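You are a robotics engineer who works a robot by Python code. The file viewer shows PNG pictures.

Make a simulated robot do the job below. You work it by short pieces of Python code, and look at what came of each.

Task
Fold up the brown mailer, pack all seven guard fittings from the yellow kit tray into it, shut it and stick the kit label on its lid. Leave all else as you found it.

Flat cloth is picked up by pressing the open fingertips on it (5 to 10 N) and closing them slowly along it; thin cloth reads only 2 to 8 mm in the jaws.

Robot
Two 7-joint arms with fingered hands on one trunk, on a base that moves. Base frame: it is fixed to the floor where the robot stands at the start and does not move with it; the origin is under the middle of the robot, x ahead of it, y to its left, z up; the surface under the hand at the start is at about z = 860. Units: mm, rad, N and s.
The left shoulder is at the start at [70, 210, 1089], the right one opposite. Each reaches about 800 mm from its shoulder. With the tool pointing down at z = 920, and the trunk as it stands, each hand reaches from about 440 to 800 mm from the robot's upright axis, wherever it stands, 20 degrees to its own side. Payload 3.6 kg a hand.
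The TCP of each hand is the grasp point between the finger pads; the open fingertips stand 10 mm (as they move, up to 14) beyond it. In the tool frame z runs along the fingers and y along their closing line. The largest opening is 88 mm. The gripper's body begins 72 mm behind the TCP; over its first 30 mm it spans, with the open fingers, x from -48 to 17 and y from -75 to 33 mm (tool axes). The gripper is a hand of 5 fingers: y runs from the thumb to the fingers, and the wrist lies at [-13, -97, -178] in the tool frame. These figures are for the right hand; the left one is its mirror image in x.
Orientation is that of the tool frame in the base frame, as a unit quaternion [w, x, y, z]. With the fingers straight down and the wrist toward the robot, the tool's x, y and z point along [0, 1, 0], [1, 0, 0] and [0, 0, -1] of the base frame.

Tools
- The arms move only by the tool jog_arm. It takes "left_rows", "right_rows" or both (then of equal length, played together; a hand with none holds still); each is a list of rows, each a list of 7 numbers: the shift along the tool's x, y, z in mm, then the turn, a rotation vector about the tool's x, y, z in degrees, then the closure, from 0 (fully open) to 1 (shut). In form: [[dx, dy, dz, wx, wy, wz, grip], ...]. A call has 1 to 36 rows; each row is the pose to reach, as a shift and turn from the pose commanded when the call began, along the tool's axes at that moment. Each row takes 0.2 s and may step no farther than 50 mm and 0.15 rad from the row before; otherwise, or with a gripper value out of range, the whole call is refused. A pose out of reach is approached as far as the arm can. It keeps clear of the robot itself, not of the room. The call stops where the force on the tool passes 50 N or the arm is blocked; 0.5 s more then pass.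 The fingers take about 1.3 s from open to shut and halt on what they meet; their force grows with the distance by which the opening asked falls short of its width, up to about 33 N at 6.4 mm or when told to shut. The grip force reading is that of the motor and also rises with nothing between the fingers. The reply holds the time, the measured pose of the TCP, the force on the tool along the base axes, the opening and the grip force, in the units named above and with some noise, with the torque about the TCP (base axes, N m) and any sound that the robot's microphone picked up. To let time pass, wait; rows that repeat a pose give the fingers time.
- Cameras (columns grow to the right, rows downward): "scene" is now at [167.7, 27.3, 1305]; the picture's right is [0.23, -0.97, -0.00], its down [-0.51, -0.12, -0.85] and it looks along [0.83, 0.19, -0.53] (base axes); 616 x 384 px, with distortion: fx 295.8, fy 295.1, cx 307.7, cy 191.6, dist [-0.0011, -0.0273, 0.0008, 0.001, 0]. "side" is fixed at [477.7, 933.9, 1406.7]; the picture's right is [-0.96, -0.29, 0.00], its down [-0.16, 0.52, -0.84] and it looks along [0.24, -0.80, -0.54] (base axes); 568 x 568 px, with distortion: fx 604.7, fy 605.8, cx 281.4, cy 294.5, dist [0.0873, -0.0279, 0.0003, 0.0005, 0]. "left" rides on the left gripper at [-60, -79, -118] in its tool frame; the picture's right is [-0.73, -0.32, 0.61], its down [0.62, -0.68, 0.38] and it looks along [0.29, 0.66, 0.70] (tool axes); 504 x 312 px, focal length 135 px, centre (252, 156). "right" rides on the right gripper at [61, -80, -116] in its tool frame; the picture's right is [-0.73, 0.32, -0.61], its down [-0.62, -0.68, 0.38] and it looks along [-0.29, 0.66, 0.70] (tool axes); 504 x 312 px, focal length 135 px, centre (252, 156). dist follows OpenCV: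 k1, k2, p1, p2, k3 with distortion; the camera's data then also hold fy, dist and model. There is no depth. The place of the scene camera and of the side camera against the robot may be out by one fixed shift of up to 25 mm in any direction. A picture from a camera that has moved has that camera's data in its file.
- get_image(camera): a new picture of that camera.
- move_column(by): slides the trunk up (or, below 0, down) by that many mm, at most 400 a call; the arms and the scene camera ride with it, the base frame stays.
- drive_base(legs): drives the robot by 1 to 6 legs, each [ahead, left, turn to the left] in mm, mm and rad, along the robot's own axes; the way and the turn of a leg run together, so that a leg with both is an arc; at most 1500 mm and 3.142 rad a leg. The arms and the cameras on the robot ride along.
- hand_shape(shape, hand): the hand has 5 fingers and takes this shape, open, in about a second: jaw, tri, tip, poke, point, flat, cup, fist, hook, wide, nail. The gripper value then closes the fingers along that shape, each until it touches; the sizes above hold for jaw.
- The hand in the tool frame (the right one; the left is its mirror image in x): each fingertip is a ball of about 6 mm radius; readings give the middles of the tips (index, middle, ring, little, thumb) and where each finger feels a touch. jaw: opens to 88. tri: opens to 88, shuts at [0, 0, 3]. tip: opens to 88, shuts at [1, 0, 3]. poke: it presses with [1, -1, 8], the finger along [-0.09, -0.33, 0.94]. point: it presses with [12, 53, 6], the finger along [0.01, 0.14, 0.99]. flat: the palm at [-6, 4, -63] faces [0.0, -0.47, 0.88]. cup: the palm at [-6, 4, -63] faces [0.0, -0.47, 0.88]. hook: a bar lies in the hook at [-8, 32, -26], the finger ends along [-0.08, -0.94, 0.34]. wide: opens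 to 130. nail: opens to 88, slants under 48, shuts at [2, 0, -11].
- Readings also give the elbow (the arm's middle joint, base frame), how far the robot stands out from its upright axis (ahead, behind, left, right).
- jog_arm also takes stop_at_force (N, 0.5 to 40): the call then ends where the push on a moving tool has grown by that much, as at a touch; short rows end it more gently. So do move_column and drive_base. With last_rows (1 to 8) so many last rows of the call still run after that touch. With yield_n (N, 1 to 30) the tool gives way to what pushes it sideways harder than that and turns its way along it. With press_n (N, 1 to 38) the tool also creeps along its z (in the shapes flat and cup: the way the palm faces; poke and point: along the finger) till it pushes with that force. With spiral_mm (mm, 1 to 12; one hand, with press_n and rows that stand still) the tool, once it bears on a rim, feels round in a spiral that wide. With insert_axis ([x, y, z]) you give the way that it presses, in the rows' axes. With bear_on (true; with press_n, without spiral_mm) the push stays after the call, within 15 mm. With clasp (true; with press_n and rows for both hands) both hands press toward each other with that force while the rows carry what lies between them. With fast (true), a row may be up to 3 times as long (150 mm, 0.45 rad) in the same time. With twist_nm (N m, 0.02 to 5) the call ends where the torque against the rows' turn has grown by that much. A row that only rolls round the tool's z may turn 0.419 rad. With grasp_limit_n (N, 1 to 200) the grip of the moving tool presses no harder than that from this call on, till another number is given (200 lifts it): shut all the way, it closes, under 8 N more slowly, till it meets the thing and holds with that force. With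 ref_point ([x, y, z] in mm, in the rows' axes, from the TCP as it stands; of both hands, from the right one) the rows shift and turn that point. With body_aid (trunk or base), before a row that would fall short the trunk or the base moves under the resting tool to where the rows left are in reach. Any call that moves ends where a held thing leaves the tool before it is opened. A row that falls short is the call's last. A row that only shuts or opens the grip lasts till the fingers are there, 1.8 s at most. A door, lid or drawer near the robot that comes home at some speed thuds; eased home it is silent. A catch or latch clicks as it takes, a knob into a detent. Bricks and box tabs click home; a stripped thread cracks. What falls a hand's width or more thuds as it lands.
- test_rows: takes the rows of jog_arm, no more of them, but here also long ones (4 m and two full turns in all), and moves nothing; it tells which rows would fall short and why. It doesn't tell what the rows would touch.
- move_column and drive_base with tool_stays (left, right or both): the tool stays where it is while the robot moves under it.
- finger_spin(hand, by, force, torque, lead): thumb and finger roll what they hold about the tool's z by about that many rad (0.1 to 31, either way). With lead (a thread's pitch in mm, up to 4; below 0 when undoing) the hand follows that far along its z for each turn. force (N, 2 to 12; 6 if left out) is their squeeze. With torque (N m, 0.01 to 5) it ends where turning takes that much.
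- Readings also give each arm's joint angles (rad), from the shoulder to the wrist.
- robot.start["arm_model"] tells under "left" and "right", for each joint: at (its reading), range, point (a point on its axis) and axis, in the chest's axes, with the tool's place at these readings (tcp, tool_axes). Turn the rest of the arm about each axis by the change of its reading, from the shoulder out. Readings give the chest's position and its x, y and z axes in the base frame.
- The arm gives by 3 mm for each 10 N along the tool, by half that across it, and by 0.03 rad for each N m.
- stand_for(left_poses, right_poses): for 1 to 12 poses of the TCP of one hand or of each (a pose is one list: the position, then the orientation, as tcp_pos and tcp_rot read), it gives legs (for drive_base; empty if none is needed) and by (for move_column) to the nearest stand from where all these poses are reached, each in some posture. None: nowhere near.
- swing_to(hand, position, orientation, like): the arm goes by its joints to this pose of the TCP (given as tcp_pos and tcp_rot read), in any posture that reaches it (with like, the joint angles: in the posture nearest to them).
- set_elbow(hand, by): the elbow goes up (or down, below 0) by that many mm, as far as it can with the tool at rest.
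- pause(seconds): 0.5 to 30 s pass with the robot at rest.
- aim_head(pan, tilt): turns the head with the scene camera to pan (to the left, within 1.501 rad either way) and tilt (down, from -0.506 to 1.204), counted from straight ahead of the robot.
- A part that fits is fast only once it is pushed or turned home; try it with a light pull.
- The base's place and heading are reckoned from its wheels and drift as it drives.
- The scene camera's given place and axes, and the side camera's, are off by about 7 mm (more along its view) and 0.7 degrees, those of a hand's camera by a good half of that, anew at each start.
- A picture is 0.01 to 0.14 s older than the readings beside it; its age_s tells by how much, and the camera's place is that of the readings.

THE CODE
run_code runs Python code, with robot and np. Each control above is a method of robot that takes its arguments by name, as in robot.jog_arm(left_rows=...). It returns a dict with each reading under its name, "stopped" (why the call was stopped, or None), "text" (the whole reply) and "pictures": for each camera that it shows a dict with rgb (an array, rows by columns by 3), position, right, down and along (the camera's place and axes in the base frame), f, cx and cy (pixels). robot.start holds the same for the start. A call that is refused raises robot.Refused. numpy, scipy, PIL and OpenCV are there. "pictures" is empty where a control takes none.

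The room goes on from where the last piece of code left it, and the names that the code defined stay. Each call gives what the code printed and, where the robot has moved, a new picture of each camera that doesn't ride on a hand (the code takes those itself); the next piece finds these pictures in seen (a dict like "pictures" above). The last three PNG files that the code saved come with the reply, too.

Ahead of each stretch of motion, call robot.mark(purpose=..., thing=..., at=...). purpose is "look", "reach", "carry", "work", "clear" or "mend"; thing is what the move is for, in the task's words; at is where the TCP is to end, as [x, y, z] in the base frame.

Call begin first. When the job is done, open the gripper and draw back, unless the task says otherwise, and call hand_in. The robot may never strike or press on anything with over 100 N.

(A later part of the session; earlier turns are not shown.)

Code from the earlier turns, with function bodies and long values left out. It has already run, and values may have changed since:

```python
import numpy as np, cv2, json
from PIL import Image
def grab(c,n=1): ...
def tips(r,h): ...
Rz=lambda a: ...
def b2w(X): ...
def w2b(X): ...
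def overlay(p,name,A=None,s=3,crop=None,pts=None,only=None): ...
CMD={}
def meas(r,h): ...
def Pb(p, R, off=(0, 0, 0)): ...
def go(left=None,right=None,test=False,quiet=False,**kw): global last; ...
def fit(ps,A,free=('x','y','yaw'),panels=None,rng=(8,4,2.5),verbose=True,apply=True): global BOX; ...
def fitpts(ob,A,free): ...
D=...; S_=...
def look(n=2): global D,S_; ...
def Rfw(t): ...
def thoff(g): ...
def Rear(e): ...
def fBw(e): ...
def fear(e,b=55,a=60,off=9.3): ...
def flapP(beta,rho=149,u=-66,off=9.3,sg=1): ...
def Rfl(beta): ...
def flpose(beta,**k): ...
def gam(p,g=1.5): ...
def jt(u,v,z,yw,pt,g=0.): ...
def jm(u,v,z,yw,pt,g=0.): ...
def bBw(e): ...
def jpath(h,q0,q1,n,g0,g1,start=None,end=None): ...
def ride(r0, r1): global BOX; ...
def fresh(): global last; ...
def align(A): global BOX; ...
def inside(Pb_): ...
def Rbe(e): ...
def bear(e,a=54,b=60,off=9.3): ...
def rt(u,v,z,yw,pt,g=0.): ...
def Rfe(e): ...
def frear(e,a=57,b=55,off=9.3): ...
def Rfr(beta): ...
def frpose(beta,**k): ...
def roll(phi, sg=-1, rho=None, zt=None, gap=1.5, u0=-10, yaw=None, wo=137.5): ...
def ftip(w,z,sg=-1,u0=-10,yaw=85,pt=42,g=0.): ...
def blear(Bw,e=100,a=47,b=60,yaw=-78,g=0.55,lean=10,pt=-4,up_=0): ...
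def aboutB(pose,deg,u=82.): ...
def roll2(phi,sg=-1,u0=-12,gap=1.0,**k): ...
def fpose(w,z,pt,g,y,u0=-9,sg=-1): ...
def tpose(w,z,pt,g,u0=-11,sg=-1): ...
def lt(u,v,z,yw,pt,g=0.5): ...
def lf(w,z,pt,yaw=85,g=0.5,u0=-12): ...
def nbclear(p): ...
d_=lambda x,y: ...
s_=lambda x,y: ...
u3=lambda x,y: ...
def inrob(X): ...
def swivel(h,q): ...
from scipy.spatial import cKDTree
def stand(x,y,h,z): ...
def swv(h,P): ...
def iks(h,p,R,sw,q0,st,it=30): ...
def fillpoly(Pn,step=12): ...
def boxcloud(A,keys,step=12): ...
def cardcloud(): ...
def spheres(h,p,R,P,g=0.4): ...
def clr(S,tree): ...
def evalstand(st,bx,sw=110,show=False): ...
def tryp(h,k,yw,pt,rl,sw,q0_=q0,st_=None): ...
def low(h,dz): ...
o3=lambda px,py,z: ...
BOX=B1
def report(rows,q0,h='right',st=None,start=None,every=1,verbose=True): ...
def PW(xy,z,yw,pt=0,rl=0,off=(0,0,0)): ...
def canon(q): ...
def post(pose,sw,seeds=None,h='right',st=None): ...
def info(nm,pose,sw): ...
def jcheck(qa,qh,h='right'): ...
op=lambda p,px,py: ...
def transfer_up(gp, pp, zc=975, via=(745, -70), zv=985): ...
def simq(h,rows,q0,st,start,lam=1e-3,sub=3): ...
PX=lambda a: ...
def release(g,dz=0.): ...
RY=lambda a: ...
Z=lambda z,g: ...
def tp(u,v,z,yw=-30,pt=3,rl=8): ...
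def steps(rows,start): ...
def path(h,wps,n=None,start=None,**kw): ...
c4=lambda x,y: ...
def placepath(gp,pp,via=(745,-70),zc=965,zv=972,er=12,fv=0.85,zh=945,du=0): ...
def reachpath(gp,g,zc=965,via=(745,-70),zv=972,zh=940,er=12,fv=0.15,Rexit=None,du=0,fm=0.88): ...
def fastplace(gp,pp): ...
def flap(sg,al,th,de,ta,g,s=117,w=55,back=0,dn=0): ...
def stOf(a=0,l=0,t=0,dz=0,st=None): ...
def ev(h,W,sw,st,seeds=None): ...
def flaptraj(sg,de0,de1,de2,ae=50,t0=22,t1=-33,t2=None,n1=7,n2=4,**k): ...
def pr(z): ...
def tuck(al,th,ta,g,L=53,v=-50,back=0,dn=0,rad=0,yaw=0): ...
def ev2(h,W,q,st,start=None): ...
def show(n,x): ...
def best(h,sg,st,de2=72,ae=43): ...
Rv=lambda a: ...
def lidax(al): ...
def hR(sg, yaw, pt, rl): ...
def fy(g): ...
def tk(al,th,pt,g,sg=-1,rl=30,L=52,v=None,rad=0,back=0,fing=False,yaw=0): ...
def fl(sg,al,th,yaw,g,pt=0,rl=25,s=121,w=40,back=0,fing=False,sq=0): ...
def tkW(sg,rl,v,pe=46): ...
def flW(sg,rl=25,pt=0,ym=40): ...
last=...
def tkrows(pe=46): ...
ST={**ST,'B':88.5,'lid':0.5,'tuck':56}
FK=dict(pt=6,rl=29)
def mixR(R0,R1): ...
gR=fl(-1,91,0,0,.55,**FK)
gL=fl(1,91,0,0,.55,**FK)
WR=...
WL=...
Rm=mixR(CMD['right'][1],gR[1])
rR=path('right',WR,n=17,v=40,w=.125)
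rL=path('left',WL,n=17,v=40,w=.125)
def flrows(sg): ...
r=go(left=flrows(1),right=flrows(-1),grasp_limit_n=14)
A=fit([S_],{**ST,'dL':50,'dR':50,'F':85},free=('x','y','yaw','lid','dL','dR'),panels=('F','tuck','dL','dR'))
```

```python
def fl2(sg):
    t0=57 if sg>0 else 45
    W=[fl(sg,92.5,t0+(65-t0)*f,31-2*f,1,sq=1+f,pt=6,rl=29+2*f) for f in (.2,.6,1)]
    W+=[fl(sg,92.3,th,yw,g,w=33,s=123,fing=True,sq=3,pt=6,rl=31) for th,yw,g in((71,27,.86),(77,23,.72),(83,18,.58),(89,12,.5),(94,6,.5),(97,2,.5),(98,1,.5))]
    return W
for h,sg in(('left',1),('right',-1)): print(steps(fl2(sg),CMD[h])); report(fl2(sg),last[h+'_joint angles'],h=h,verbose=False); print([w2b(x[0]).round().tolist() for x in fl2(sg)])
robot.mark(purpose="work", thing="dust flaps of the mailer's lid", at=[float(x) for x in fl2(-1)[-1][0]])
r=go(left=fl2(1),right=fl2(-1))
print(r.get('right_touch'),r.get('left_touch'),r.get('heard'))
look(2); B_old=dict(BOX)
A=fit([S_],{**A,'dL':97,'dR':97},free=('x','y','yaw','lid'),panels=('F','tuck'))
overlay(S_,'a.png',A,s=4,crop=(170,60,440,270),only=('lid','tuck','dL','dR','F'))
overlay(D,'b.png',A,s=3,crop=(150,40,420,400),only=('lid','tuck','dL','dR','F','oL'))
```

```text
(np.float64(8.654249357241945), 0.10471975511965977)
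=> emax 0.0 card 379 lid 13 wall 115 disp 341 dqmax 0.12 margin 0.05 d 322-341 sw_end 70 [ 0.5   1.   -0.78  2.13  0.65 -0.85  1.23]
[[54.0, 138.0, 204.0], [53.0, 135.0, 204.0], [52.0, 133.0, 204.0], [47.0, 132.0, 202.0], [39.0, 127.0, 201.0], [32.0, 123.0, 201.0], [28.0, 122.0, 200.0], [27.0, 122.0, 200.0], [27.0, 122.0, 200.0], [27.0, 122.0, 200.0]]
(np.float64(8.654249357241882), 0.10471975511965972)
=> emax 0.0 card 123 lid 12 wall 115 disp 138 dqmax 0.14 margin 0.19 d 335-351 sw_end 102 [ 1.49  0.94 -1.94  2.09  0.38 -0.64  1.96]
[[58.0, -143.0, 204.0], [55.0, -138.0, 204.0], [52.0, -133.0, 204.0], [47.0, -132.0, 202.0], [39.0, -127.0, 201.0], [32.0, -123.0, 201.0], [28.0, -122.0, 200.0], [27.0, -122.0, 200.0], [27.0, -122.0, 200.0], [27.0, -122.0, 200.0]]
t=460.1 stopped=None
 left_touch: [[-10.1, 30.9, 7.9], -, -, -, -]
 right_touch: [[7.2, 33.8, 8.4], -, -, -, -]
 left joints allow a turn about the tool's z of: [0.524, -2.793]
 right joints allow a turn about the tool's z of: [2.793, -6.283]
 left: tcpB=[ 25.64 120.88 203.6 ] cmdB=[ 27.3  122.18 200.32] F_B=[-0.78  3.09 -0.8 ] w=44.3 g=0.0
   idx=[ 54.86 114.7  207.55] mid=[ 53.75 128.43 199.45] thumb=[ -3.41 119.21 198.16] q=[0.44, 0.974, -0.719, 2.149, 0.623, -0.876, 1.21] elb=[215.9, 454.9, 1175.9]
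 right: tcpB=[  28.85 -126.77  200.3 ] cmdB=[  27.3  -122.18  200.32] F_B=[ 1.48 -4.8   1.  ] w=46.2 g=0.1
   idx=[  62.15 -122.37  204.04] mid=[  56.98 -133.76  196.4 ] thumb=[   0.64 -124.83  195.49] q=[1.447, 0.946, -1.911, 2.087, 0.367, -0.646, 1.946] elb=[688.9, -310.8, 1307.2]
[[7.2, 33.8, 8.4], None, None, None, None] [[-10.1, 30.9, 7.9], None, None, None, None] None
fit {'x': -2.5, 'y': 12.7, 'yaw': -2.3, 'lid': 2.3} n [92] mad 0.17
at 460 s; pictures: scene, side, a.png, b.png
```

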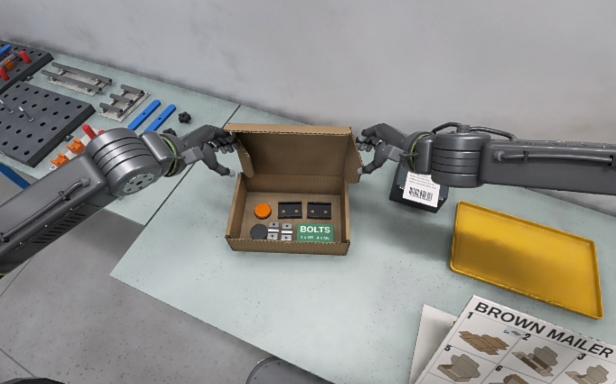

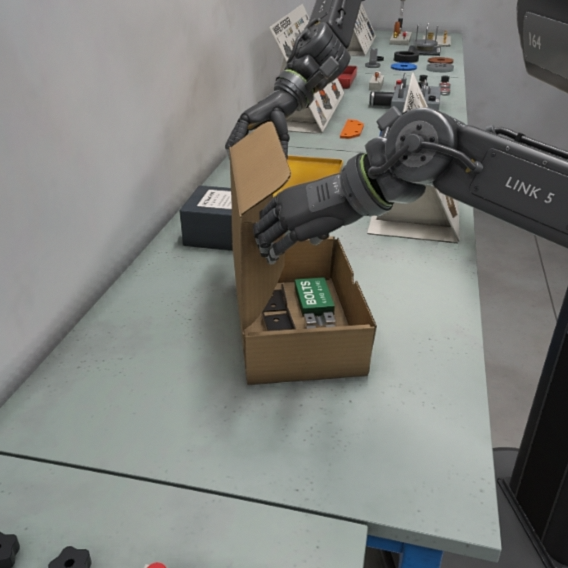

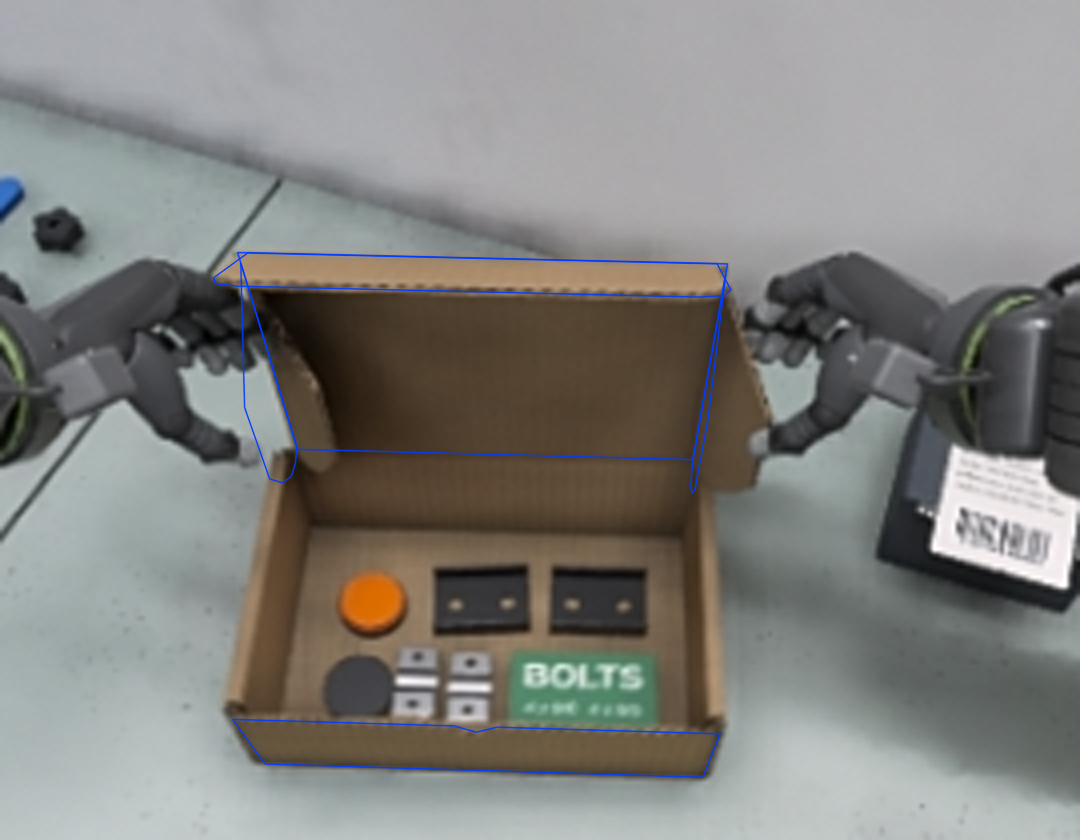

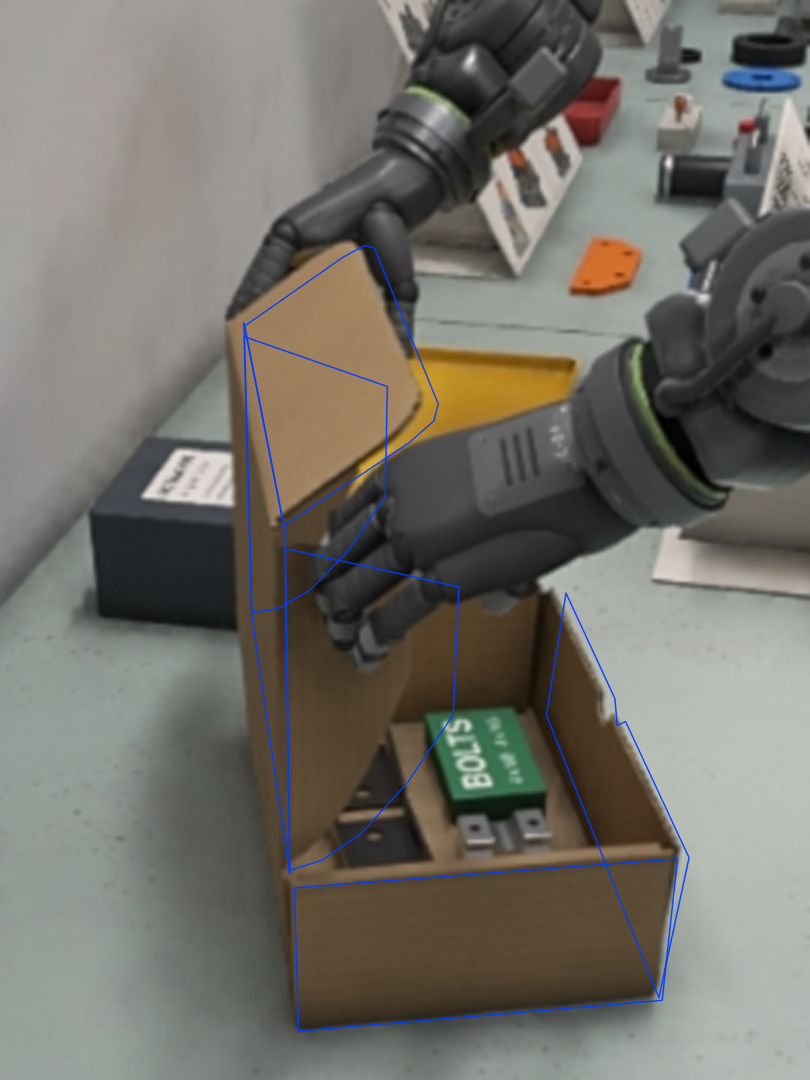

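```python
look(3)
A=fit([S_],{**A,'dL':128,'dR':66},free=('x','y','yaw','lid','dR'),panels=('F','tuck','dR'))
A=fitpts([(S_,'dL',5,np.array([170+322/4,60+392/4])),(S_,'dL',4,np.array([170+333/4,60+452/4]))],A,('dL',))
overlay(S_,'a.png',A,s=5,crop=(200,100,400,270),only=('lid','tuck','dL','dR','F'))
PL=grab('left',2); PR=grab('right',2)
Image.fromarray(np.vstack([overlay(PL,None,A,s=2,only=('lid','dL','tuck')),overlay(PR,None,A,s=2,only=('lid','dR','tuck'))])).save('b.png')
print(A,BOX)
for h,sg in(('left',1),('right',-1)):
    p,R=meas(last,h); T=w2b(tips(last,h)); print(h,'cmd',w2b(CMD[h][0]).round(1),'meas',w2b(p).round(1),'idx',T[0].round(1),'mid',T[1].round(1),'thumb',T[4].round(1),'touch',w2b(p+R@last[h+'_touch'][0]).round(1),last[h+'_fingertips'])
```

```text
fit {'x': -1.6, 'y': 2.8, 'yaw': -1.3, 'lid': 2.0, 'dR': 69.7} n [106] mad 0.17
{'dL': 128.3} 1.3
{'B': 88.5, 'lid': np.float64(1.9526730806120085), 'eBL': 90, 'eBR': 90, 'F': 85, 'eFL': 90, 'eFR': 90, 'oL': 90, 'iL': 180, 'oR': 90, 'iR': 180, 'tuck': 56, 'dL': np.float64(128.26768943728464), 'dR': np.float64(69.67786186925024)} {'o': array([661.32, 216.37, 863.  ]), 'yaw': np.float64(0.4097866167377142)}
left cmd [ 24.6 108.4 200.3] meas [ 23.  107.  203.6] idx [ 52.6 102.7 207.6] mid [ 50.6 116.3 199.5] thumb [ -5.9 103.5 198.2] touch [ 54.9  97.1 205.3] [[-6.4, 29.3, 2.8], [9.5, 27.7, 2.6], [22.7, 27.7, -0.1], [36.4, 30.3, -10.5], [0.4, -29.5, 2.5]]
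right cmd [  39.8 -135.5  200.3] meas [  41.7 -140.   200.3] idx [  74.6 -133.5  204. ] mid [  70.2 -145.2  196.4] thumb [  13.4 -139.8  195.5] touch [  75.2 -128.1  200.5] [[4.5, 33.4, 2.5], [-9.0, 27.7, 2.6], [-23.9, 26.9, 0.5], [-36.6, 30.4, -10.2], [0.2, -28.6, 2.2]]
at 461 s; pictures: a.png, b.png
```

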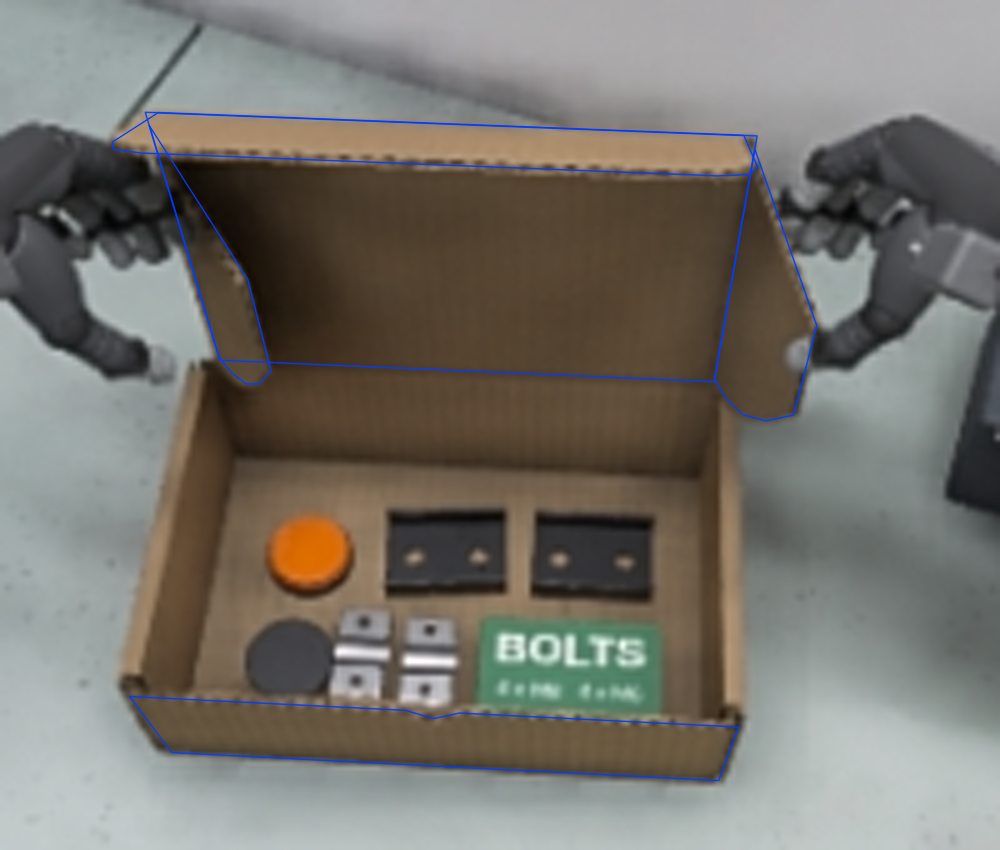

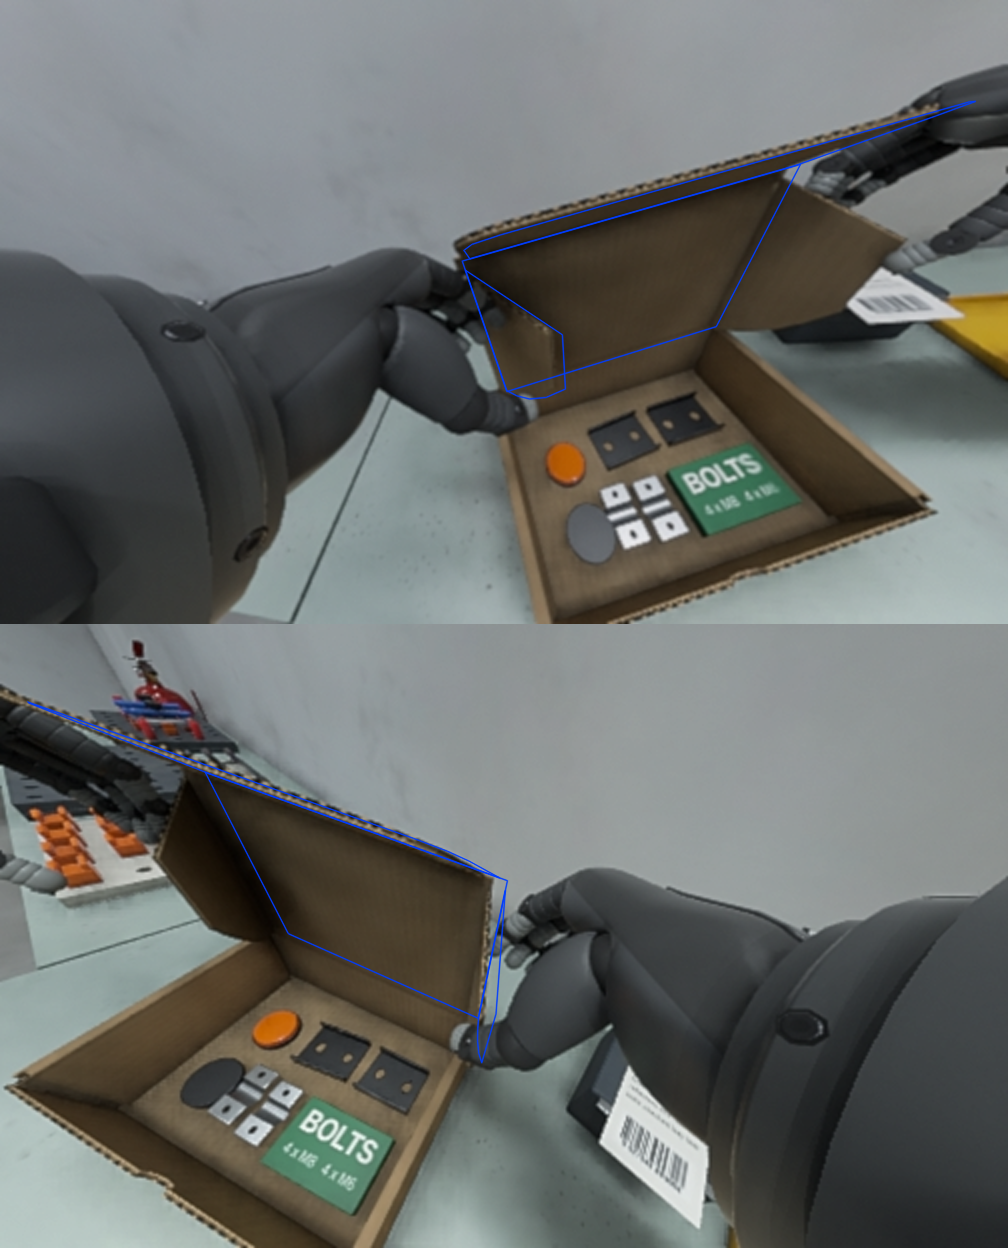

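```python
look(2)
A=fit([S_],A,free=('x','y','yaw','lid','dR'),panels=('F','tuck','dR'))
overlay(S_,'a.png',A,s=5,crop=(200,100,400,270),only=('lid','tuck','dL','dR','F'))
overlay(D,'b.png',A,s=3,crop=(150,40,420,400),only=('lid','tuck','dL','dR','F','oL'))
rr=robot.get_image(camera='scene'); print([k for k in rr.keys()]); print(rr['text'][:1800])
print(A,BOX)
```

```text
fit {'x': -0.0, 'y': 0.0, 'yaw': -0.0, 'lid': 1.9, 'dR': 69.7} n [106] mad 0.17
['stopped', 'text', 'taken', 'pictures']
taken
{'B': 88.5, 'lid': np.float64(1.9493687702731528), 'eBL': 90, 'eBR': 90, 'F': 85, 'eFL': 90, 'eFR': 90, 'oL': 90, 'iL': 180, 'oR': 90, 'iR': 180, 'tuck': 56, 'dL': np.float64(128.26768943728464), 'dR': np.float64(69.65890634871022)} {'o': array([661.28, 216.37, 863.  ]), 'yaw': np.float64(0.40972404415446223)}
at 461 s; pictures: a.png, b.png
```

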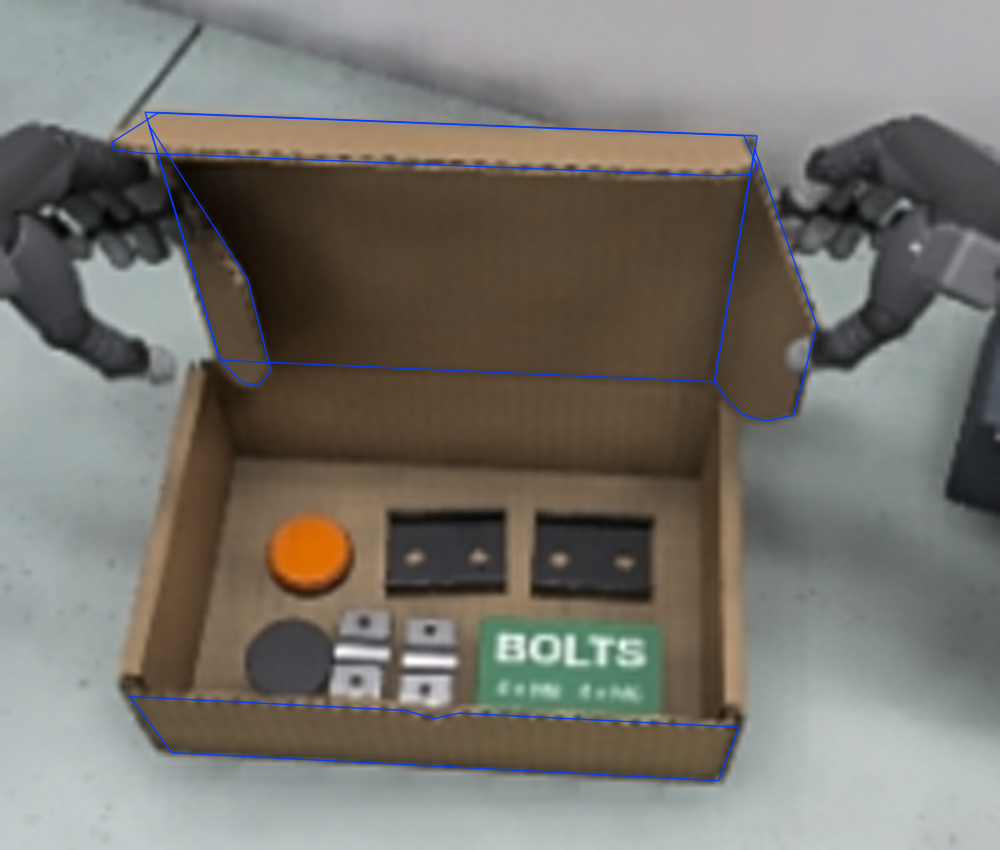

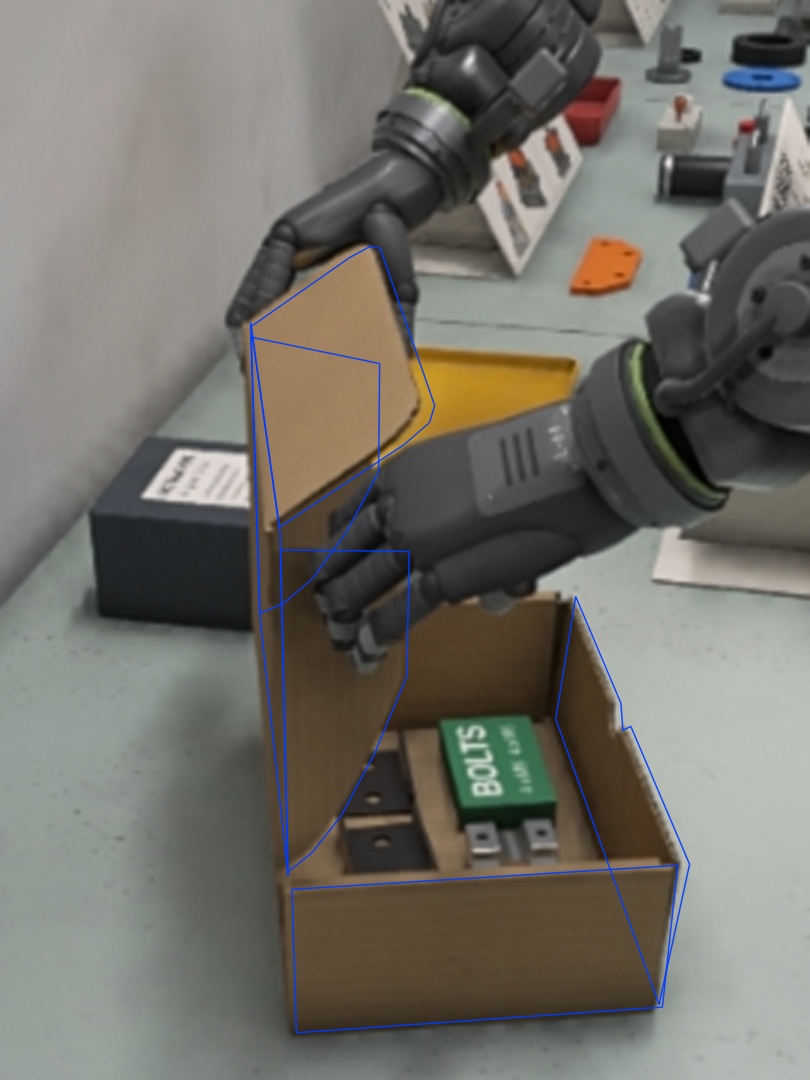

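```python
HG=np.array([84.,0,79.])
GL=0.57
def Lth(u,v,z,yaw,rl,pt=5,g=GL,k=0):  # left hand by its thumb tip centre (box frame)
    return (*Pb([u,v,z],Rv(k)@hR(1,yaw,pt,rl),[0.4,-(fy(g)+.8),2.7]),g)
def Lix(al,s,vi,off=7.5,g=GL,kap=.65,yaw=-40,rl=10,pt=5):  # left hand by its index tip behind the lid
    es,en=lidax(al); return (*Pb(HG+s*es-off*en+[0,vi,0],Rv(kap*(90-al))@hR(1,yaw,pt,rl),[-4.6,fy(g),3.2]),g)
def tipsB(x,h='left'):
    p,R,g=x; m=-1 if h=='left' else 1
    return [w2b(p+R@np.array(t)).round().tolist() for t in ([m*5,fy(g),3],[0,-fy(g)-.8,2.7])]
def inlid(P,al): es,en=lidax(al); d=np.array(P)-HG; return np.round([d@es,d@en,d[1]]).tolist()
print('now',tipsB((*CMD['left'],.5)),tipsB((*CMD['right'],.5),'right'))
E=Lix(90,128,82,off=10); print(tipsB(E))
for al in (90,70,55,38): x=Lix(al,128,82); print(al,[inlid(t,al) for t in tipsB(x)])
WL=[Lth(2,140,200,0,28,g=.5),Lth(22,160,201,-4,22,g=.55),Lth(58,155,203,-14,15),Lth(66,138,204,-38,10),E]
WR=[fl(-1,90,68,1,.5,w=30,s=119,fing=True,pt=6,rl=31),fl(-1,90,64,0,.5,w=50,s=116,fing=True,pt=6,rl=31),fl(-1,90,62,0,.5,w=56,s=115,fing=True,pt=6,rl=31)]
for x in WL: print('L',tipsB(x))
for x in WR: print('R',tipsB(x,'right'))
LIDC=boxcloud({**A,'dL':69,'dR':62,'tuck':55},('lid','tuck','dL','dR'),step=6)
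rL=path('left',WL[:4],v=22,w=.12); q=report(rL,last['left_joint angles'],h='left')
W2=[E]+[Lix(al,128,82) for al in (84,76,68,60,52,45,38)]; q=report(W2,q,h='left',start=rL[-1][:2])
```

```text
now [[53.0, 105.0, 203.0], [-4.0, 105.0, 195.0]] [[67.0, -128.0, 203.0], [11.0, -135.0, 195.0]]
[[94.0, 82.0, 207.0], [58.0, 118.0, 202.0]]
90 [[128.0, -7.0, 82.0], [123.0, 28.0, 118.0]]
70 [[128.0, -7.0, 82.0], [127.0, 28.0, 118.0]]
55 [[128.0, -7.0, 82.0], [131.0, 28.0, 118.0]]
38 [[129.0, -7.0, 82.0], [134.0, 28.0, 118.0]]
L [[58.0, 135.0, 207.0], [2.0, 140.0, 200.0]]
L [[74.0, 151.0, 207.0], [22.0, 160.0, 201.0]]
L [[106.0, 138.0, 209.0], [58.0, 155.0, 203.0]]
L [[102.0, 103.0, 209.0], [66.0, 138.0, 204.0]]
L [[94.0, 82.0, 207.0], [58.0, 118.0, 202.0]]
R [[59.0, -135.0, 198.0], [3.0, -139.0, 190.0]]
R [[42.0, -146.0, 195.0], [-14.0, -150.0, 187.0]]
R [[38.0, -150.0, 194.0], [-18.0, -154.0, 186.0]]
0 [ 637.  333. 1065.] [ 0.46  1.   -0.73  2.11  0.69 -0.84  1.15] e0 sw69 card406(19) lid-9(23) wall117(24) disp356 dq0.07 d345
1 [ 634.  348. 1067.] [ 0.5   1.04 -0.75  2.08  0.79 -0.81  1.06] e0 sw72 card423(19) lid-2(23) wall120(24) disp371 dq0.10 d352
2 [ 635.  370. 1069.] [ 0.57  1.06 -0.78  2.02  0.91 -0.81  0.91] e0 sw74 card442(19) lid5(24) wall124(24) disp387 dq0.15 d367
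3 [ 647.  383. 1069.] [ 0.66  1.03 -0.82  1.95  0.96 -0.85  0.77] e0 sw73 card450(19) lid13(24) wall127(24) disp393 dq0.15 d385
4 [ 671.  386. 1071.] [ 0.76  0.95 -0.87  1.84  1.02 -0.9   0.6 ] e0 sw71 card453(19) lid17(24) wall128(24) disp386 dq0.17 d408
5 [ 681.  386. 1071.] [ 0.81  0.92 -0.9   1.78  1.1  -0.91  0.43] e0 sw70 card456(19) lid18(24) wall128(24) disp381 dq0.16 d423
6 [ 687.  382. 1072.] [ 0.85  0.9  -0.93  1.72  1.2  -0.91  0.26] e0 sw70 card459(19) lid17(24) wall128(24) disp374 dq0.17 d434
7 [ 690.  375. 1072.] [ 0.88  0.87 -0.95  1.68  1.29 -0.92  0.11] e0 sw70 card460(19) lid12(24) wall127(24) disp364 dq0.15 d442
8 [ 691.  367. 1072.] [ 0.9   0.86 -0.96  1.66  1.34 -0.94  0.  ] e0 sw70 card458(19) lid7(24) wall126(24) disp355 dq0.10 d446
9 [ 691.  363. 1072.] [ 0.92  0.85 -0.98  1.66  1.37 -0.94 -0.04] e0 sw70 card457(19) lid4(24) wall126(24) disp350 dq0.04 d447
=> emax 0.0 card 406 lid -9 wall 117 disp 350 dqmax 0.17 margin 0.40 d 345-447 sw_end 70 [ 0.92  0.85 -0.98  1.66  1.37 -0.94 -0.04]
0 [ 692.  341. 1070.] [ 0.92  0.83 -1.    1.69  1.34 -0.94 -0.02] e0 sw70 card438(19) lid-6(24) wall124(24) disp329 dq0.03 d441
1 [ 678.  335. 1069.] [ 0.88  0.9  -1.01  1.81  1.27 -0.86  0.04] e0 sw72 card427(19) lid-11(23) wall122(24) disp328 dq0.12 d416
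2 [ 662.  328. 1066.] [ 0.81  0.97 -1.01  1.93  1.15 -0.76  0.11] e0 sw74 card415(19) lid-22(21) wall116(24) disp326 dq0.12 d389
3 [ 646.  321. 1060.] [ 0.72  1.02 -1.    2.03  0.98 -0.67  0.19] e0 sw76 card404(19) lid-21(18) wall109(24) disp325 dq0.16 d366
4 [ 631.  314. 1051.] [ 0.6   1.06 -0.97  2.11  0.79 -0.58  0.28] e0 sw77 card395(19) lid-4(18) wall98(24) disp323 dq0.20 d347
5 [ 618.  309. 1041.] [ 0.45  1.08 -0.91  2.16  0.56 -0.5   0.37] e0 sw78 card389(19) lid19(18) wall86(24) disp321 dq0.23 d334
6 [ 607.  304. 1030.] [ 0.29  1.07 -0.82  2.18  0.35 -0.43  0.44] e0 sw77 card384(19) lid23(21) wall74(24) disp320 dq0.21 d328
7 [ 597.  300. 1018.] [ 0.12  1.04 -0.72  2.18  0.16 -0.36  0.48] e0 sw74 card379(19) lid31(21) wall60(24) disp319 dq0.19 d328
=> emax 0.0 card 379 lid -22 wall 60 disp 319 dqmax 0.23 margin 0.33 d 328-441 sw_end 74 [ 0.12  1.04 -0.72  2.18  0.16 -0.36  0.48]
at 461 s; pictures: none, as the robot has not moved
```

```python
WL=[Lth(0,138,200,0,28,g=.5),Lth(20,162,201,-4,22,g=.55),Lth(58,157,203,-14,15),Lth(66,140,204,-38,10)]
rL=path('left',WL,v=22,w=.12)
rR=path('right',[fl(-1,90,64,1,.5,w=32,s=119,fing=True,pt=6,rl=31),fl(-1,90,61,0,.5,w=55,s=115,fing=True,pt=6,rl=31)],n=5)
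robot.mark(purpose="mend", thing="dust flaps of the mailer's lid", at=[float(x) for x in rL[-1][0]])
r=go(left=rL,right=rR)
print(r.get('right_touch'),r.get('left_touch'),r.get('heard'))
look(2)
A=fit([S_],{**A,'dL':69,'dR':61},free=('x','y','yaw','lid','dR','dL'),panels=('F','tuck','dR','dL'))
overlay(S_,'a.png',A,s=5,crop=(190,90,410,270),only=('lid','tuck','dL','dR','F'))
overlay(D,'b.png',A,s=3,crop=(150,40,420,400),only=('lid','tuck','dL','dR','F','oL'))
for h,sg in(('left',1),('right',-1)):
    T=w2b(tips(last,h)); print(h,'idx',T[0].round(1),'mid',T[1].round(1),'thumb',T[4].round(1))
```

```text
t=463.5 stopped=stopped in row 10 (left hand): the held thing left the tool; the commanded pose is now the measured one
 left_touch: [[-11.3, 32.9, -8.3], -, -, -, -]
 right_touch: [[8.0, 26.1, 4.6], -, -, -, -]
 left joints allow a turn about the tool's z of: [1.222, -2.618]
 right joints allow a turn about the tool's z of: [2.793, -6.283]
 stopped in row 10 (left hand): the held thing left the tool; the commanded pose is now the measured one
 left: tcpB=[ 86.43 125.16 210.4 ] cmdB=[ 86.41 124.79 210.45] F_B=[ 0.09  2.47 -0.4 ] w=36.9 g=0.0
   idx=[105.23 104.   209.93] mid=[111.37 116.54 207.98] thumb=[ 66.08 139.9  204.94] q=[0.862, 0.846, -0.897, 1.688, 1.323, -0.981, -0.019] elb=[299.4, 463.6, 1210.5]
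 right: tcpB=[  12.33 -157.41  190.2 ] cmdB=[  12.33 -157.41  190.2 ] F_B=[ 0.89 -1.47  0.3 ] w=44.4 g=0.1
   idx=[  40.64 -150.49  193.51] mid=[  40.6  -163.78  186.26] thumb=[ -15.92 -156.09  185.43] q=[1.367, 1.042, -1.89, 2.192, 0.251, -0.702, 1.997] elb=[674.0, -338.3, 1297.4]
[[8.0, 26.1, 4.6], None, None, None, None] [[-11.3, 32.9, -8.3], None, None, None, None] None
fit {'x': 3.8, 'y': -3.3, 'yaw': -14.6, 'lid': 2.6, 'dR': 43.0, 'dL': 73.0} n [112] mad 0.18
left idx [ 71.2 129.4 209.9] mid [ 73.9 143.  208. ] thumb [ 24.2 154.3 204.9]
right idx [  72.6 -133.2  193.5] mid [  75.9 -146.1  186.3] thumb [  19.3 -152.8  185.4]
at 463 s; pictures: scene, side, a.png, b.png
```

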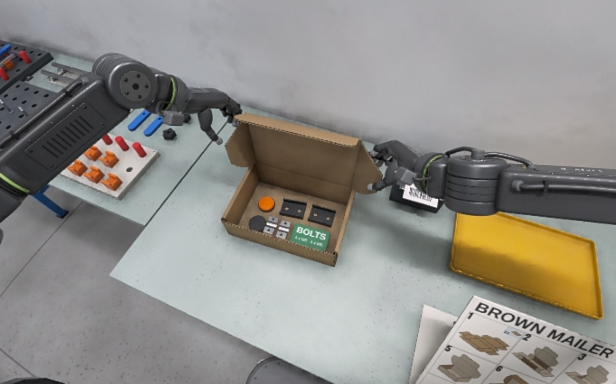

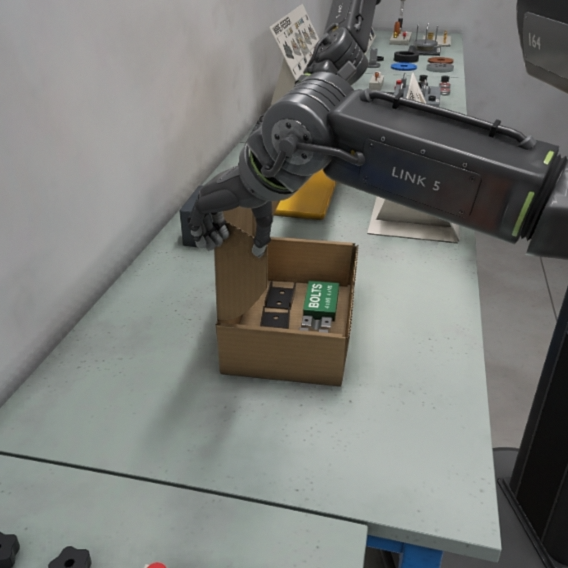

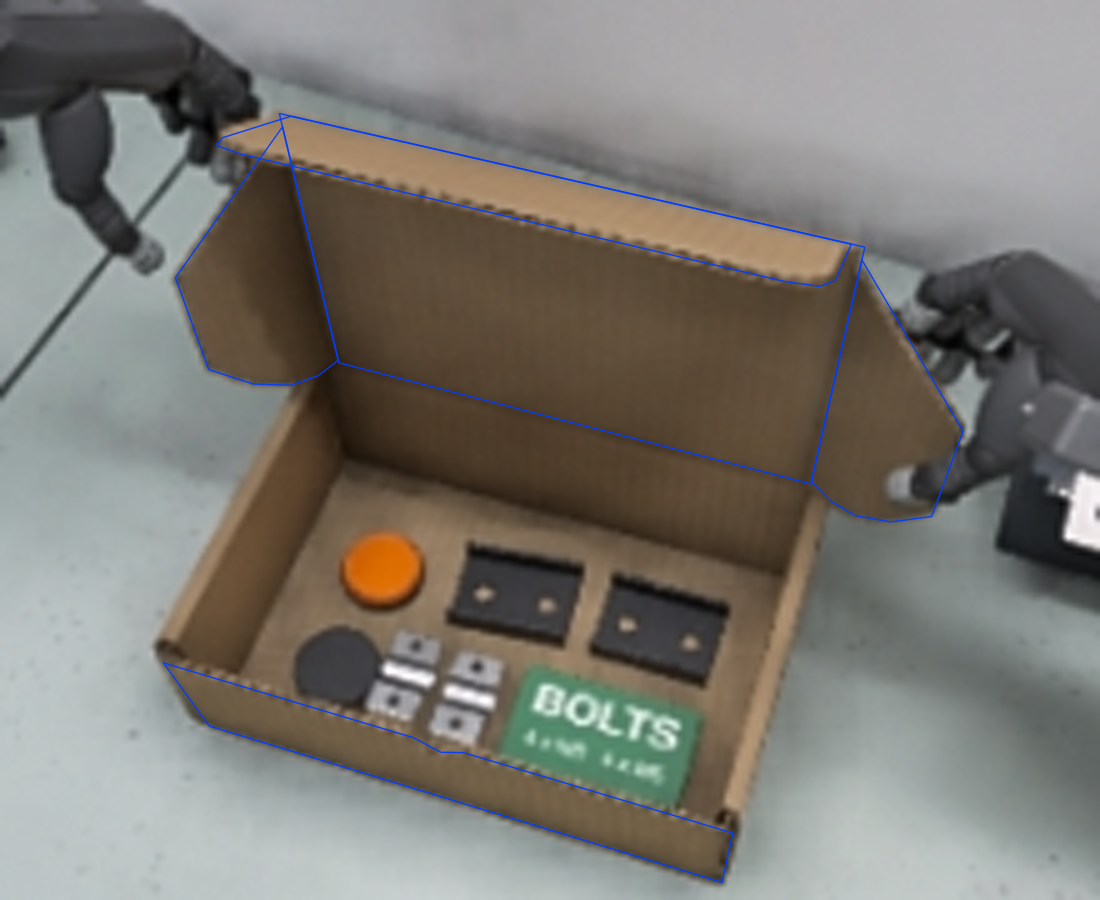

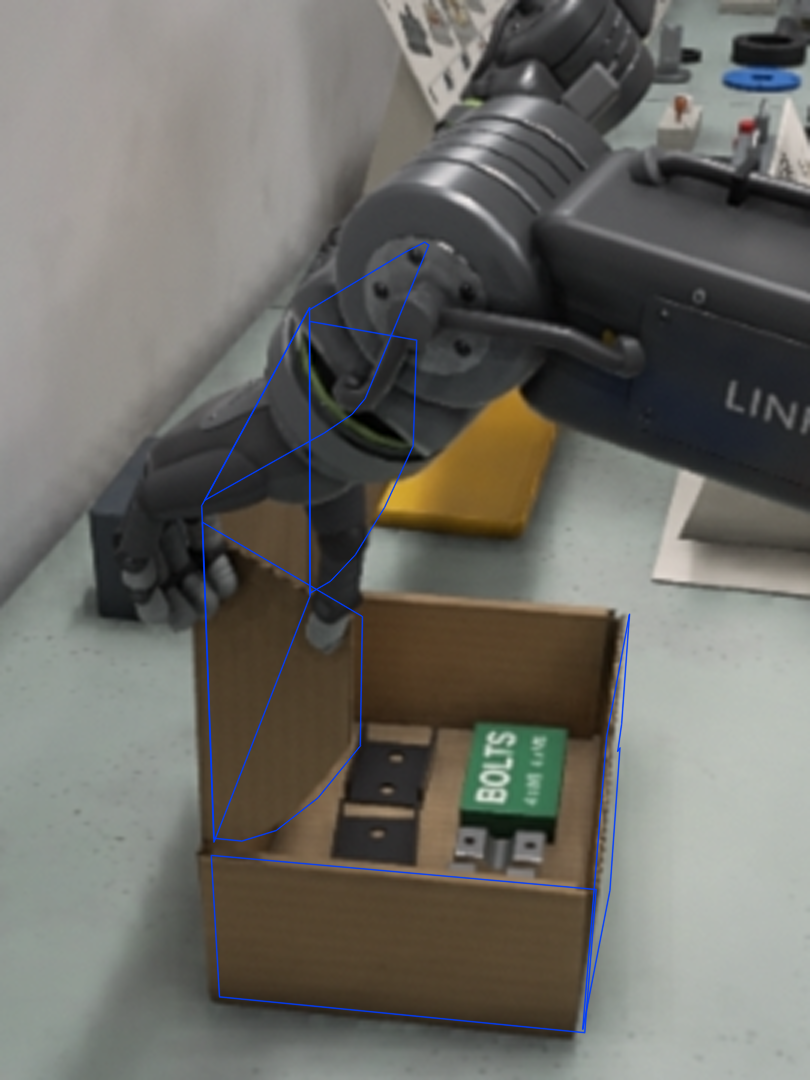

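```python
def Th(sg,u,v,z,yaw,rl,g,pt=5,k=0):  # hand by its thumb tip centre (box frame; v outward)
    return (*Pb([u,sg*v,z],Rv(k)@hR(sg,yaw,pt,rl),[0,-(fy(g)+.8),2.7]),g)
def ThF(sg,al,th,w,s,g,off=7.,yaw=-40,rl=12,kap=.65,sq=0):
    es,en=lidax(al); t=np.radians(th); e_=np.array([0,sg,0.]); ew=np.cos(t)*e_+np.sin(t)*en; nf=np.sin(t)*e_-np.cos(t)*en
    P=HG+s*es+(117-sq)*e_+w*ew+off*nf; return Th(sg,P[0],sg*P[1],P[2],yaw,rl,g,k=kap*(90-al))
gl,gr=.52,.16
print('now',tipsB((*CMD['left'],.57)),tipsB((*CMD['right'],.5),'right'))
for h in ('left','right'):
    Rb=Rz(-BOX['yaw'])@CMD[h][1]; print(h,'y axis',Rb[:,1].round(2),'z',Rb[:,2].round(2))
print('final L',tipsB(ThF(1,90,104,28,122,gl)),'R',tipsB(ThF(-1,90,101,53,114,gr),'right'))
WL=[Th(1,27,164,204,-23,10,.55),Th(1,54,166,203,-26,11,gl),ThF(1,90,69,32,122,gl,off=13)]
WR=[Th(-1,22,165,186,10,29,.45),Th(-1,24,190,189,-4,24,.35),Th(-1,52,187,192,-27,17,.2),ThF(-1,90,40,60,114,gr,off=14)]
LIDC=boxcloud({**A,'dL':69,'dR':40,'tuck':55,'lid':1.5},('lid','tuck','dL','dR'),step=5)
rR=path('right',WR,v=22,w=.125); rL=path('left',WL,n=8,v=22,w=.12)
qR=report(rR,last['right_joint angles']); qL=report(rL,last['left_joint angles'],h='left')
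TL=cKDTree(LIDC)
for h,rs in(('left',rL),('right',rR)):
    print(h,[[round(float(TL.query(t)[0])) for t in tipsB(x,h)] for x in rs])
def foldin(sg):
    F=np.array([.12,.28,.46,.64,.8,.93,1])
    if sg>0: return [ThF(1,90,69,32,122,gl,off=8)]+[ThF(1,90,69+35*min(1,f/.62),32-4*min(1,f/.62),122,gl,sq=2*min(1,f/.6)) for f in F]
    return [ThF(-1,90,40,60,114,gr,off=8)]+[ThF(-1,90,40+61*f,60-7*f,114,gr,sq=2*min(1,f/.6)) for f in F]
def pull(sg): return [ThF(sg,al,*((104,28) if sg>0 else (101,53)),(122 if sg>0 else 114)-np.interp(al,[60,90],[3,0]),gl if sg>0 else gr,sq=2) for al in (88,84,78,71,64,57,50,44,40,38)]
report(foldin(-1)+pull(-1),qR,start=rR[-1][:2],every=3); report(foldin(1)+pull(1),qL,h='left',start=rL[-1][:2],every=3)
```

```text
now [[69.0, 130.0, 211.0], [24.0, 154.0, 206.0]] [[72.0, -134.0, 193.0], [19.0, -153.0, 185.0]]
left y axis [ 0.92 -0.38  0.09] z [ 0.01 -0.19 -0.98]
right y axis [0.96 0.25 0.1 ] z [-0.04  0.52 -0.85]
final L [[94.0, 78.0, 207.0], [55.0, 117.0, 201.0]] R [[94.0, -54.0, 201.0], [31.0, -114.0, 193.0]]
0 [ 736.   75. 1053.] [ 1.36  1.04 -1.88  2.2   0.25 -0.75  2.03] e0 sw99 card102(12) lid2(23) wall110(24) disp126 dq0.05 d323
1 [ 737.   70. 1053.] [ 1.33  1.03 -1.86  2.23  0.22 -0.86  2.09] e0 sw98 card98(12) lid7(23) wall110(24) disp124 dq0.11 d316
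2 [ 739.   64. 1053.] [ 1.31  1.01 -1.84  2.26  0.21 -1.01  2.17] e0 sw96 card94(12) lid9(24) wall112(24) disp121 dq0.15 d308
3 [ 742.   57. 1054.] [ 1.3   0.99 -1.83  2.28  0.21 -1.15  2.25] e0 sw95 card92(12) lid7(24) wall113(24) disp120 dq0.14 d303
4 [ 746.   50. 1054.] [ 1.31  1.   -1.84  2.29  0.23 -1.17  2.24] e0 sw96 card95(12) lid7(24) wall116(24) disp119 dq0.02 d302
5 [ 750.   40. 1056.] [ 1.37  1.06 -1.87  2.27  0.28 -1.04  2.1 ] e0 sw98 card102(13) lid13(24) wall124(24) disp121 dq0.14 d305
6 [ 756.   38. 1058.] [ 1.42  1.08 -1.9   2.24  0.36 -0.92  1.95] e0 sw99 card113(13) lid17(24) wall128(24) disp122 dq0.15 d313
7 [ 765.   43. 1059.] [ 1.47  1.07 -1.92  2.18  0.44 -0.81  1.8 ] e0 sw101 card128(13) lid15(24) wall130(24) disp124 dq0.15 d329
8 [ 775.   51. 1060.] [ 1.53  1.04 -1.96  2.11  0.55 -0.7   1.63] e0 sw102 card146(12) lid13(24) wall129(24) disp127 dq0.17 d347
9 [ 781.   61. 1061.] [ 1.59  1.   -2.    2.04  0.67 -0.62  1.46] e0 sw104 card160(12) lid13(24) wall129(24) disp130 dq0.17 d362
10 [ 780.   71. 1062.] [ 1.63  0.95 -2.04  2.    0.76 -0.56  1.32] e0 sw106 card170(12) lid10(24) wall126(24) disp130 dq0.15 d372
11 [ 779.   81. 1062.] [ 1.66  0.91 -2.06  1.97  0.83 -0.53  1.21] e0 sw107 card177(12) lid7(24) wall124(24) disp130 dq0.11 d379
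12 [ 777.   86. 1062.] [ 1.66  0.89 -2.07  1.96  0.86 -0.52  1.15] e0 sw108 card180(12) lid5(24) wall123(24) disp131 dq0.05 d382
=> emax 0.0 card 92 lid 2 wall 110 disp 119 dqmax 0.17 margin 0.23 d 302-382 sw_end 108 [ 1.66  0.89 -2.07  1.96  0.86 -0.52  1.15]
0 [ 691.  371. 1073.] [ 0.88  0.84 -0.91  1.65  1.35 -0.98 -0.06] e0 sw67 card464(19) lid8(23) wall130(23) disp358 dq0.04 d449
1 [ 696.  376. 1072.] [ 0.89  0.83 -0.92  1.6   1.38 -0.98 -0.11] e0 sw68 card471(19) lid15(23) wall130(23) disp361 dq0.05 d458
2 [ 712.  379. 1071.] [ 0.94  0.77 -0.93  1.5   1.43 -0.99 -0.19] e0 sw66 card473(0) lid20(23) wall130(23) disp359 dq0.10 d477
3 [ 721.  379. 1071.] [ 0.96  0.74 -0.94  1.43  1.48 -1.01 -0.26] e0 sw66 card473(0) lid22(23) wall131(24) disp357 dq0.08 d490
4 [ 724.  375. 1070.] [ 0.99  0.71 -0.95  1.38  1.54 -1.04 -0.37] e0 sw65 card473(0) lid18(23) wall129(24) disp350 dq0.10 d499
5 [ 726.  365. 1070.] [ 1.    0.68 -0.97  1.34  1.59 -1.07 -0.44] e0 sw65 card473(0) lid11(23) wall126(24) disp339 dq0.08 d504
6 [ 726.  355. 1069.] [ 1.02  0.67 -0.99  1.33  1.62 -1.09 -0.49] e0 sw66 card473(0) lid7(23) wall124(24) disp329 dq0.05 d507
7 [ 726.  349. 1069.] [ 1.03  0.66 -1.01  1.33  1.64 -1.09 -0.51] e0 sw66 card473(0) lid4(24) wall123(24) disp323 dq0.02 d507
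=> emax 0.0 card 464 lid 4 wall 123 disp 323 dqmax 0.10 margin 0.32 d 449-507 sw_end 66 [ 1.03  0.66 -1.01  1.33  1.64 -1.09 -0.51]
left [[12, 19], [19, 25], [24, 32], [27, 35], [22, 34], [17, 26], [15, 17], [14, 13]]
right [[5, 26], [11, 25], [19, 23], [29, 20], [37, 17], [44, 22], [49, 24], [52, 23], [53, 21], [49, 21], [42, 20], [37, 16], [35, 14]]
0 [ 772.   89. 1062.] [ 1.64  0.89 -2.04  1.97  0.84 -0.54  1.17] e0 sw107 card178(12) lid-1(24) wall122(24) disp133 dq0.02 d379
3 [ 751.  111. 1062.] [ 1.58  0.84 -1.97  2.01  0.77 -0.63  1.25] e0 sw103 card171(11) lid-9(21) wall116(24) disp146 dq0.03 d371
6 [ 743.  138. 1062.] [ 1.55  0.76 -1.92  1.98  0.75 -0.68  1.29] e0 sw102 card173(11) lid-12(21) wall114(24) disp158 dq0.02 d378
9 [ 731.  140. 1058.] [ 1.49  0.76 -1.89  2.04  0.58 -0.76  1.37] e0 sw99 card156(11) lid-24(21) wall108(24) disp160 dq0.11 d364
12 [ 696.  134. 1035.] [ 1.31  0.75 -1.89  2.18  0.1  -1.01  1.53] e0 sw94 card94(11) lid0(18) wall77(24) disp161 dq0.16 d328
15 [ 672.  130. 1003.] [ 1.12  0.68 -1.94  2.18 -0.32 -1.21  1.57] e0 sw90 card34(11) lid51(18) wall39(24) disp161 dq0.12 d328
17 [667. 130. 992.] [ 1.04  0.67 -1.94  2.15 -0.44 -1.25  1.56] e0 sw87 card15(10) lid61(23) wall26(24) disp161 dq0.04 d335
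=> emax 0.0 card 15 lid -31 wall 26 disp 133 dqmax 0.17 margin 0.17 d 324-380 sw_end 87 [ 1.04  0.67 -1.94  2.15 -0.44 -1.25  1.56]
0 [ 725.  344. 1069.] [ 1.03  0.67 -1.03  1.35  1.64 -1.08 -0.49] e0 sw67 card473(19) lid-1(24) wall123(24) disp319 dq0.02 d504
3 [ 725.  328. 1069.] [ 1.05  0.67 -1.09  1.39  1.64 -1.03 -0.44] e0 sw69 card457(19) lid-7(24) wall122(24) disp305 dq0.02 d496
6 [ 727.  323. 1069.] [ 1.08  0.68 -1.13  1.4   1.66 -1.01 -0.43] e0 sw71 card452(19) lid-2(24) wall122(24) disp300 dq0.01 d495
9 [ 714.  321. 1066.] [ 1.05  0.75 -1.16  1.51  1.65 -0.91 -0.42] e0 sw74 card445(19) lid-12(21) wall118(24) disp300 dq0.07 d475
12 [ 675.  315. 1048.] [ 0.88  0.94 -1.14  1.78  1.55 -0.6  -0.47] e0 sw78 card428(19) lid-13(18) wall95(24) disp300 dq0.11 d422
15 [ 646.  311. 1019.] [ 0.67  1.04 -1.13  1.89  1.57 -0.27 -0.72] e0 sw83 card418(23) lid18(18) wall62(24) disp299 dq0.12 d398
17 [ 639.  309. 1009.] [ 0.57  1.05 -1.09  1.89  1.71 -0.19 -0.95] e0 sw83 card415(23) lid25(21) wall50(24) disp299 dq0.09 d397
=> emax 0.0 card 415 lid -25 wall 50 disp 299 dqmax 0.14 margin 0.34 d 397-504 sw_end 83 [ 0.57  1.05 -1.09  1.89  1.71 -0.19 -0.95]
at 463 s; pictures: none, as the robot has not moved
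```

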